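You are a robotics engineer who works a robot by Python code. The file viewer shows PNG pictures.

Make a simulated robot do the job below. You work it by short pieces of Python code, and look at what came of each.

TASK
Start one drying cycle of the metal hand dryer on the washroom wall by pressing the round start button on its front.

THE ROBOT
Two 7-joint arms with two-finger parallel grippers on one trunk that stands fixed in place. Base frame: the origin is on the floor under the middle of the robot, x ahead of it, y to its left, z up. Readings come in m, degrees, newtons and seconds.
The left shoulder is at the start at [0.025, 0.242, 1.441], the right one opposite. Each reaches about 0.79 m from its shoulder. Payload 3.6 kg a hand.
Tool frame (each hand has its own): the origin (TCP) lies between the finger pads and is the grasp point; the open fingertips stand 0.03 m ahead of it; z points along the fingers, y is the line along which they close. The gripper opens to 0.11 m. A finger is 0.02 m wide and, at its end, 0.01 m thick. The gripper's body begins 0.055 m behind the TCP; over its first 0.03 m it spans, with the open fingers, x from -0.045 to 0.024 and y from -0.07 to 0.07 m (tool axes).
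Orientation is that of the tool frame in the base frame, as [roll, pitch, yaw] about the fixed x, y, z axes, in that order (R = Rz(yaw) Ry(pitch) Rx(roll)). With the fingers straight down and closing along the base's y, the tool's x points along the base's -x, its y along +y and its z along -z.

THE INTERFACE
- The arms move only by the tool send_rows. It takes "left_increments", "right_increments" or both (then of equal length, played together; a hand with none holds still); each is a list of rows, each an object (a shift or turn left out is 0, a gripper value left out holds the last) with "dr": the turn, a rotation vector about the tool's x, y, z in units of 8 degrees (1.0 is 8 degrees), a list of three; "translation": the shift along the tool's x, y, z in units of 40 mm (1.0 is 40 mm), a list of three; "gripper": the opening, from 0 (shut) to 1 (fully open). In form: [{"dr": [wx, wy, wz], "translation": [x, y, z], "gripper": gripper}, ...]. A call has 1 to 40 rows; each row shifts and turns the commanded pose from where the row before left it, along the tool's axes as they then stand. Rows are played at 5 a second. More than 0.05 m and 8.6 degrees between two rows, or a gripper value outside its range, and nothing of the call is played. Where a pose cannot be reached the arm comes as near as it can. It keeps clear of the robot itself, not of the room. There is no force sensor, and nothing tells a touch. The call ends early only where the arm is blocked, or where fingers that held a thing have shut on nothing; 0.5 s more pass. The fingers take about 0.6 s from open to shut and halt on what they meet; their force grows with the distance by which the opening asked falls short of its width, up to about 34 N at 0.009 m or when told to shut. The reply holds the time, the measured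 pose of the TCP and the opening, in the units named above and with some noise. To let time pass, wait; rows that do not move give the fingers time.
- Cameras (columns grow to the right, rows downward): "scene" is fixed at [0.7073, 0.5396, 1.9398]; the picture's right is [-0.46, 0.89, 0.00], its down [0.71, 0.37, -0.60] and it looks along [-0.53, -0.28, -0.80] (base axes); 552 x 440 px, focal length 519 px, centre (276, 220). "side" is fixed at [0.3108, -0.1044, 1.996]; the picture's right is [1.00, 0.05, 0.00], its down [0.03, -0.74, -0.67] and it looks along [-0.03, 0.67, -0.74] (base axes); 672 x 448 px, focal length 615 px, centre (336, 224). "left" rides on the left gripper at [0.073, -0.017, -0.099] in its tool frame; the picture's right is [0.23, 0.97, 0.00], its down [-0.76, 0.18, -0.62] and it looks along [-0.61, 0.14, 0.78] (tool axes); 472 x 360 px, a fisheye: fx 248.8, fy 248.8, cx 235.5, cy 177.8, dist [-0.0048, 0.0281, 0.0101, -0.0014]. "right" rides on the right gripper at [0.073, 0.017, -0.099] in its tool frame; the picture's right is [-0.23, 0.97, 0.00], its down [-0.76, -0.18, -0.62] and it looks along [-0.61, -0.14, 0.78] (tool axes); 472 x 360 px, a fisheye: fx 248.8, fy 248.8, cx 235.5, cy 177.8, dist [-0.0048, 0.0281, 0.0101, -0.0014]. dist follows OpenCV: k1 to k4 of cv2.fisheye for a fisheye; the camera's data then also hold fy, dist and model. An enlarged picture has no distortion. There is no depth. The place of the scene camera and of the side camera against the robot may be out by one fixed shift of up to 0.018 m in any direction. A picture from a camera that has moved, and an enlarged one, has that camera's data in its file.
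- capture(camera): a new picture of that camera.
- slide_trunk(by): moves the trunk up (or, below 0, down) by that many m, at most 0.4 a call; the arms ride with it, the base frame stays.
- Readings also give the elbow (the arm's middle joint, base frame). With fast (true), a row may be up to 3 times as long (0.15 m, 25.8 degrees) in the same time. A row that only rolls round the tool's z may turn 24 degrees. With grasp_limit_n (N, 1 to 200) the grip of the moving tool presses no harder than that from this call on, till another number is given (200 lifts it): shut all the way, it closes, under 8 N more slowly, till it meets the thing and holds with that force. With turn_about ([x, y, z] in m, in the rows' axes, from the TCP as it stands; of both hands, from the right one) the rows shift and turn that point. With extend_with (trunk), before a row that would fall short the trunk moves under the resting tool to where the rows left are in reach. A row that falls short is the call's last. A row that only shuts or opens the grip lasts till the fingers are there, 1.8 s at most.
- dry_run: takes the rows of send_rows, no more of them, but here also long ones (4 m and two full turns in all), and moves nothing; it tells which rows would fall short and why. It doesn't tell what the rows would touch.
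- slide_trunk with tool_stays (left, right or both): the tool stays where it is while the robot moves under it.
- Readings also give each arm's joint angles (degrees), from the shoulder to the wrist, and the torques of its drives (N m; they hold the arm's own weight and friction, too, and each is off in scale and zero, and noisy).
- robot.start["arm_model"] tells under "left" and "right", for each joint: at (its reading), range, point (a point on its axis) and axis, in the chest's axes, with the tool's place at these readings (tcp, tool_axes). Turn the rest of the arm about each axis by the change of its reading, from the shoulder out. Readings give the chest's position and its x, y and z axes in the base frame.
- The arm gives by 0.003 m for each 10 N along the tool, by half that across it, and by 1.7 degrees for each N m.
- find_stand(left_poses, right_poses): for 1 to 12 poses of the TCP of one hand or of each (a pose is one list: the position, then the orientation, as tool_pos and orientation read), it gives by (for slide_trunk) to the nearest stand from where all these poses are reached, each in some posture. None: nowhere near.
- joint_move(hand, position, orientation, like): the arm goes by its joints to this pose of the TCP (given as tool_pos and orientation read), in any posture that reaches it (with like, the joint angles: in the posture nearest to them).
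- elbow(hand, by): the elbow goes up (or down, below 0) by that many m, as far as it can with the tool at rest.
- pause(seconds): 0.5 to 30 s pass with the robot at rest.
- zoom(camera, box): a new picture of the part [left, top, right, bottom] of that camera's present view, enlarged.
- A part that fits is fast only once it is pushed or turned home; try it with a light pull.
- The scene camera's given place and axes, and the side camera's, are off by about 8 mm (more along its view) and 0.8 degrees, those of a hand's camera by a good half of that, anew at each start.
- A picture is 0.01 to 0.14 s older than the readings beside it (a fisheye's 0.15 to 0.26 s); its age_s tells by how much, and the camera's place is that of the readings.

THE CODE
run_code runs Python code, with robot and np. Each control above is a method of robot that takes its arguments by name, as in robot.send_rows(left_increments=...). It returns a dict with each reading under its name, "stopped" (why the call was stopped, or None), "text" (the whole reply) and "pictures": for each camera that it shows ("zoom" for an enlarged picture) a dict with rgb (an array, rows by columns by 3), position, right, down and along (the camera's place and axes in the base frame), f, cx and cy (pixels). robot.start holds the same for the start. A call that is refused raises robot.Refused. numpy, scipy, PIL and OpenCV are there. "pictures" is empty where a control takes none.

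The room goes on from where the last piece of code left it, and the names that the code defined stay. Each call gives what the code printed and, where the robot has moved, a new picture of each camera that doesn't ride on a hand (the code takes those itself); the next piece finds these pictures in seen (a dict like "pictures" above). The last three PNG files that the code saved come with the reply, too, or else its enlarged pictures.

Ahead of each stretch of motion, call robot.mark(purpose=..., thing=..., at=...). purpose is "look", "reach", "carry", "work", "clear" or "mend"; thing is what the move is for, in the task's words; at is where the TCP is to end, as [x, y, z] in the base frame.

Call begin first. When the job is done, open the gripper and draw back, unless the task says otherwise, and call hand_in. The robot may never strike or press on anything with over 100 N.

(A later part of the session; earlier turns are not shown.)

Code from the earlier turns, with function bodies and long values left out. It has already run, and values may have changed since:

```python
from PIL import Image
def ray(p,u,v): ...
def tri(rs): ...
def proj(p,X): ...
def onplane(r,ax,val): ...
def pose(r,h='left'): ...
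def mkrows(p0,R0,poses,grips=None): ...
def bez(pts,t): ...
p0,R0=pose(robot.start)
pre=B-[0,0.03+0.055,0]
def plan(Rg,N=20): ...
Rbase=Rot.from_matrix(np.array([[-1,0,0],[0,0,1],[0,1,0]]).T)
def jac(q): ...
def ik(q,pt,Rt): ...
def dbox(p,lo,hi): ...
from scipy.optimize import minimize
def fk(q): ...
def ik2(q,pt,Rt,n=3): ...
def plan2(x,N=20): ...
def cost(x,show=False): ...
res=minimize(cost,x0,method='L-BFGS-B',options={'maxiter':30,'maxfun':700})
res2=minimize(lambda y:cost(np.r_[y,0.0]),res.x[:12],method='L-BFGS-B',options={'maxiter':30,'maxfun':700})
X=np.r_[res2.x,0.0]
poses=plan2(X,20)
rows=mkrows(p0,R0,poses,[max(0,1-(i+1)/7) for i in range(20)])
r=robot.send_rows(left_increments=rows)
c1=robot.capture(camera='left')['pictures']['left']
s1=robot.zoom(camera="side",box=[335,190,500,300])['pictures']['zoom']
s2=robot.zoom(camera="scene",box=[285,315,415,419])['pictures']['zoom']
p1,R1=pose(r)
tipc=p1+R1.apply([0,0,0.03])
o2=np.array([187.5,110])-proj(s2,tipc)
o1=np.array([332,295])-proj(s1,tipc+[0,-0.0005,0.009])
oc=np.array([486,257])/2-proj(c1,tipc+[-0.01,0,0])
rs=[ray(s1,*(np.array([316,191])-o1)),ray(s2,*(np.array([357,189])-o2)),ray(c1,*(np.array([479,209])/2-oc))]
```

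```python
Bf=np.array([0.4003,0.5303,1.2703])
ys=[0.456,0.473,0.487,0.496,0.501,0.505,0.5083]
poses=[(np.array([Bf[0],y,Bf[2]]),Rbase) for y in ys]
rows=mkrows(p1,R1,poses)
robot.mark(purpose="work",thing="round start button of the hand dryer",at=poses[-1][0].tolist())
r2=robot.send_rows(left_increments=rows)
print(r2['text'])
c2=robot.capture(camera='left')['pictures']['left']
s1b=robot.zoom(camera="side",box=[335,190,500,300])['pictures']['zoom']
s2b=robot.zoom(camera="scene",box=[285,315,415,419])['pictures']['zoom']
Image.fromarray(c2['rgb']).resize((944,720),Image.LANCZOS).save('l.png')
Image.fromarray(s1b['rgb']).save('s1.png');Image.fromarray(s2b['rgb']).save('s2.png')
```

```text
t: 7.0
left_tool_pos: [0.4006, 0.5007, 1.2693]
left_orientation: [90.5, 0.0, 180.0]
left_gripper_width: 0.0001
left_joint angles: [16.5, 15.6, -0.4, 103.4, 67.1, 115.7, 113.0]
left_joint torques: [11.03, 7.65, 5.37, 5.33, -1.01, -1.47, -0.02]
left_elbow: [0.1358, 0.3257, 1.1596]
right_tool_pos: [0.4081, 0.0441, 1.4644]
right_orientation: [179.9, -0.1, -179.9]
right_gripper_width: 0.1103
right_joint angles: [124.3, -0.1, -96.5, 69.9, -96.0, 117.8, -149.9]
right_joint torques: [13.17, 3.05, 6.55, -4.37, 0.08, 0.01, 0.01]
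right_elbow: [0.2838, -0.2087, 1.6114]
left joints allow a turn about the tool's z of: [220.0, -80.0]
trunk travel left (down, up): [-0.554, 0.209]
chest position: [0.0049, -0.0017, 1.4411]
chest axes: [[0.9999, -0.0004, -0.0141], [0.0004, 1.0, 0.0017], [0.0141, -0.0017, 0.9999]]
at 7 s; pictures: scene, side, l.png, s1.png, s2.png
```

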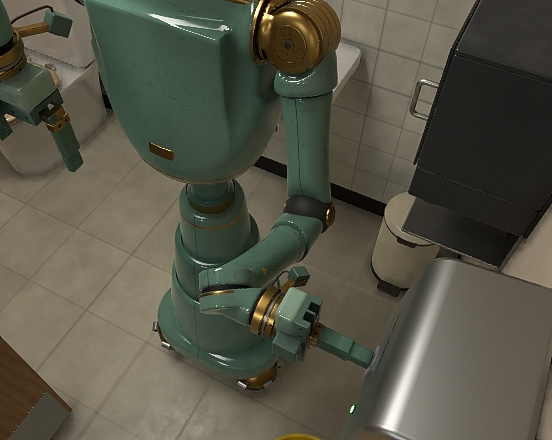

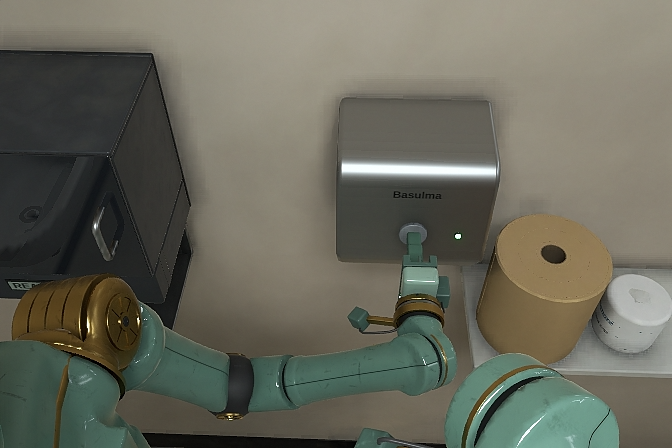

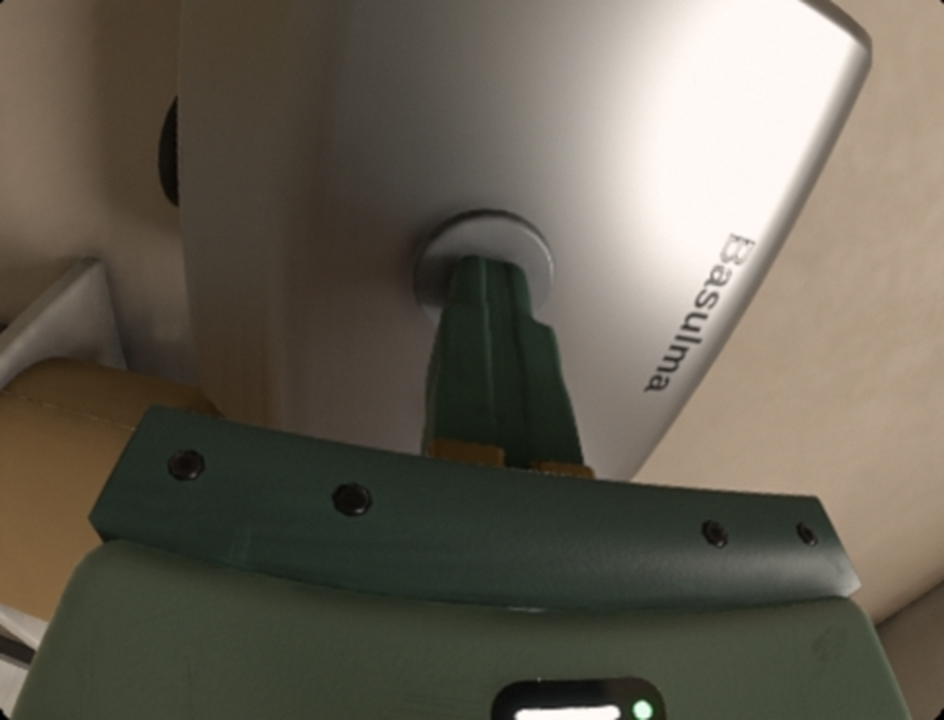

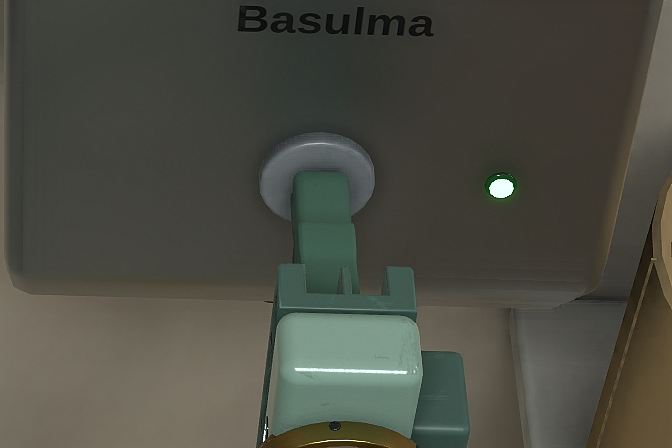

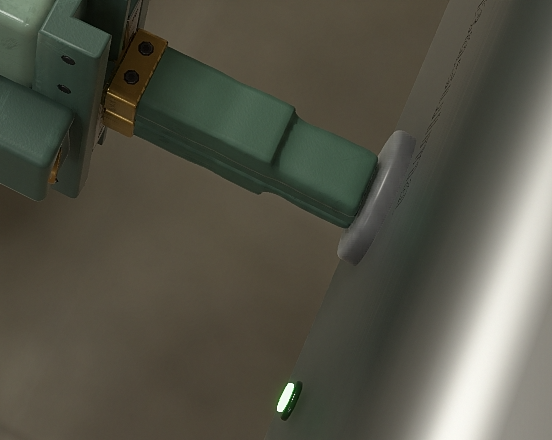

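```python
rows=[{'translation':[0,0,-0.4]},{'translation':[0,0,-0.7]},{'translation':[0,0,-0.8],'gripper':0.35},{'translation':[0,0,-0.8],'gripper':0.7},{'translation':[0,0,-0.5],'gripper':1.0}]
robot.mark(purpose="clear",thing="round start button of the hand dryer",at=[0.4003,0.5083-0.128,1.2703])
r3=robot.send_rows(left_increments=rows)
print(r3['text'])
s1c=robot.zoom(camera="side",box=[335,190,500,300])['pictures']['zoom']
s2c=robot.zoom(camera="scene",box=[285,315,415,419])['pictures']['zoom']
```

```text
t: 8.5
left_tool_pos: [0.4012, 0.38, 1.2713]
left_orientation: [90.3, -0.2, -179.8]
left_gripper_width: 0.1097
left_joint angles: [17.4, -2.4, -7.4, 104.1, 45.2, 119.6, 108.0]
left_joint torques: [9.88, -0.19, -0.24, 5.32, -0.68, -0.87, 0.09]
left_elbow: [0.1413, 0.2251, 1.1529]
right_tool_pos: [0.4089, 0.0466, 1.465]
right_orientation: [180.0, -0.1, -179.9]
right_gripper_width: 0.1103
right_joint angles: [124.3, -0.1, -96.5, 69.9, -96.0, 117.8, -149.9]
right_joint torques: [12.73, 3.57, 7.34, -3.52, 0.09, -0.1, 0.04]
right_elbow: [0.2838, -0.2087, 1.6114]
left joints allow a turn about the tool's z of: [20.0, -90.0]
trunk travel left (down, up): [-0.554, 0.209]
chest position: [0.0061, 0.0003, 1.4415]
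chest axes: [[0.9999, 0.0, -0.0145], [0.0, 1.0, 0.0], [0.0145, 0.0, 0.9999]]
at 8 s; pictures: scene, side, 026_zoom.png, 027_zoom.png
```

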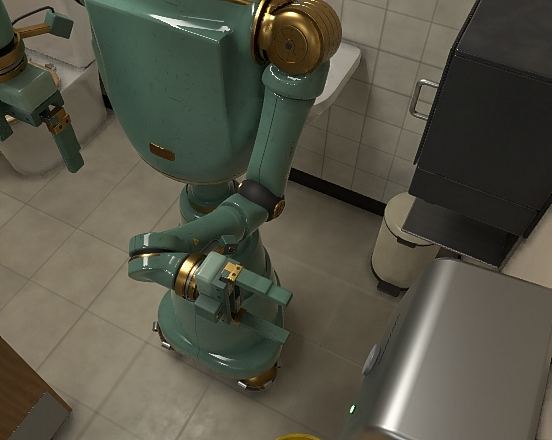

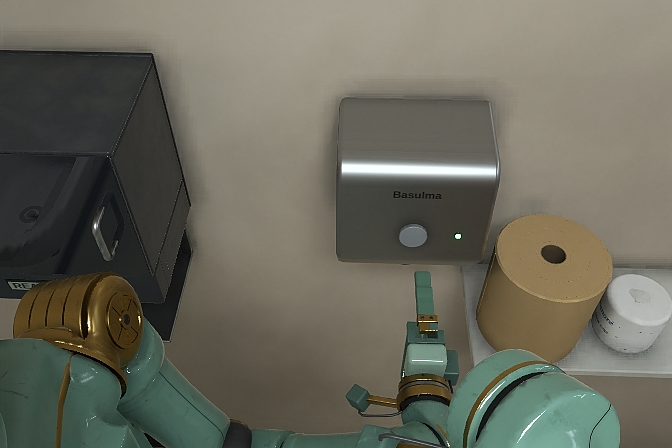

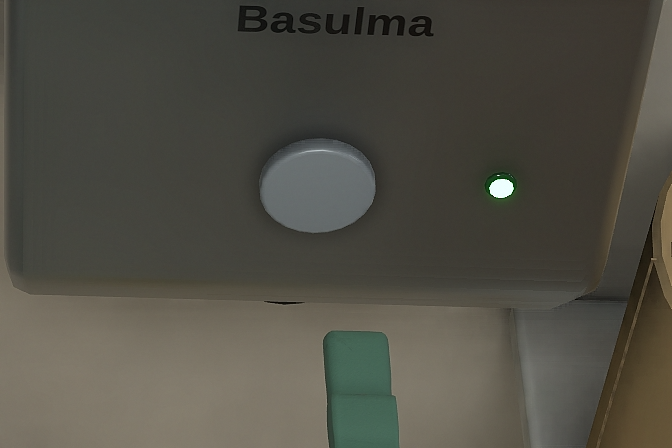

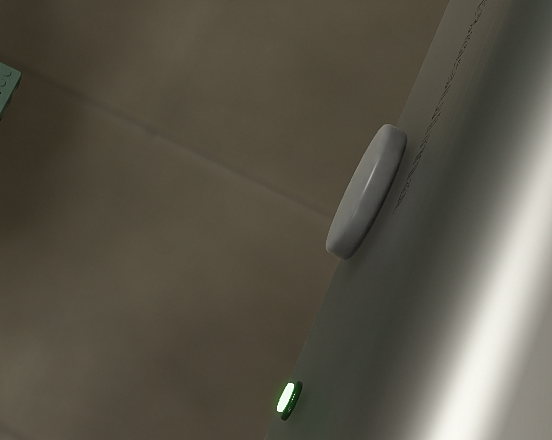

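Request:
hand_in()

```text
Handed in.
```

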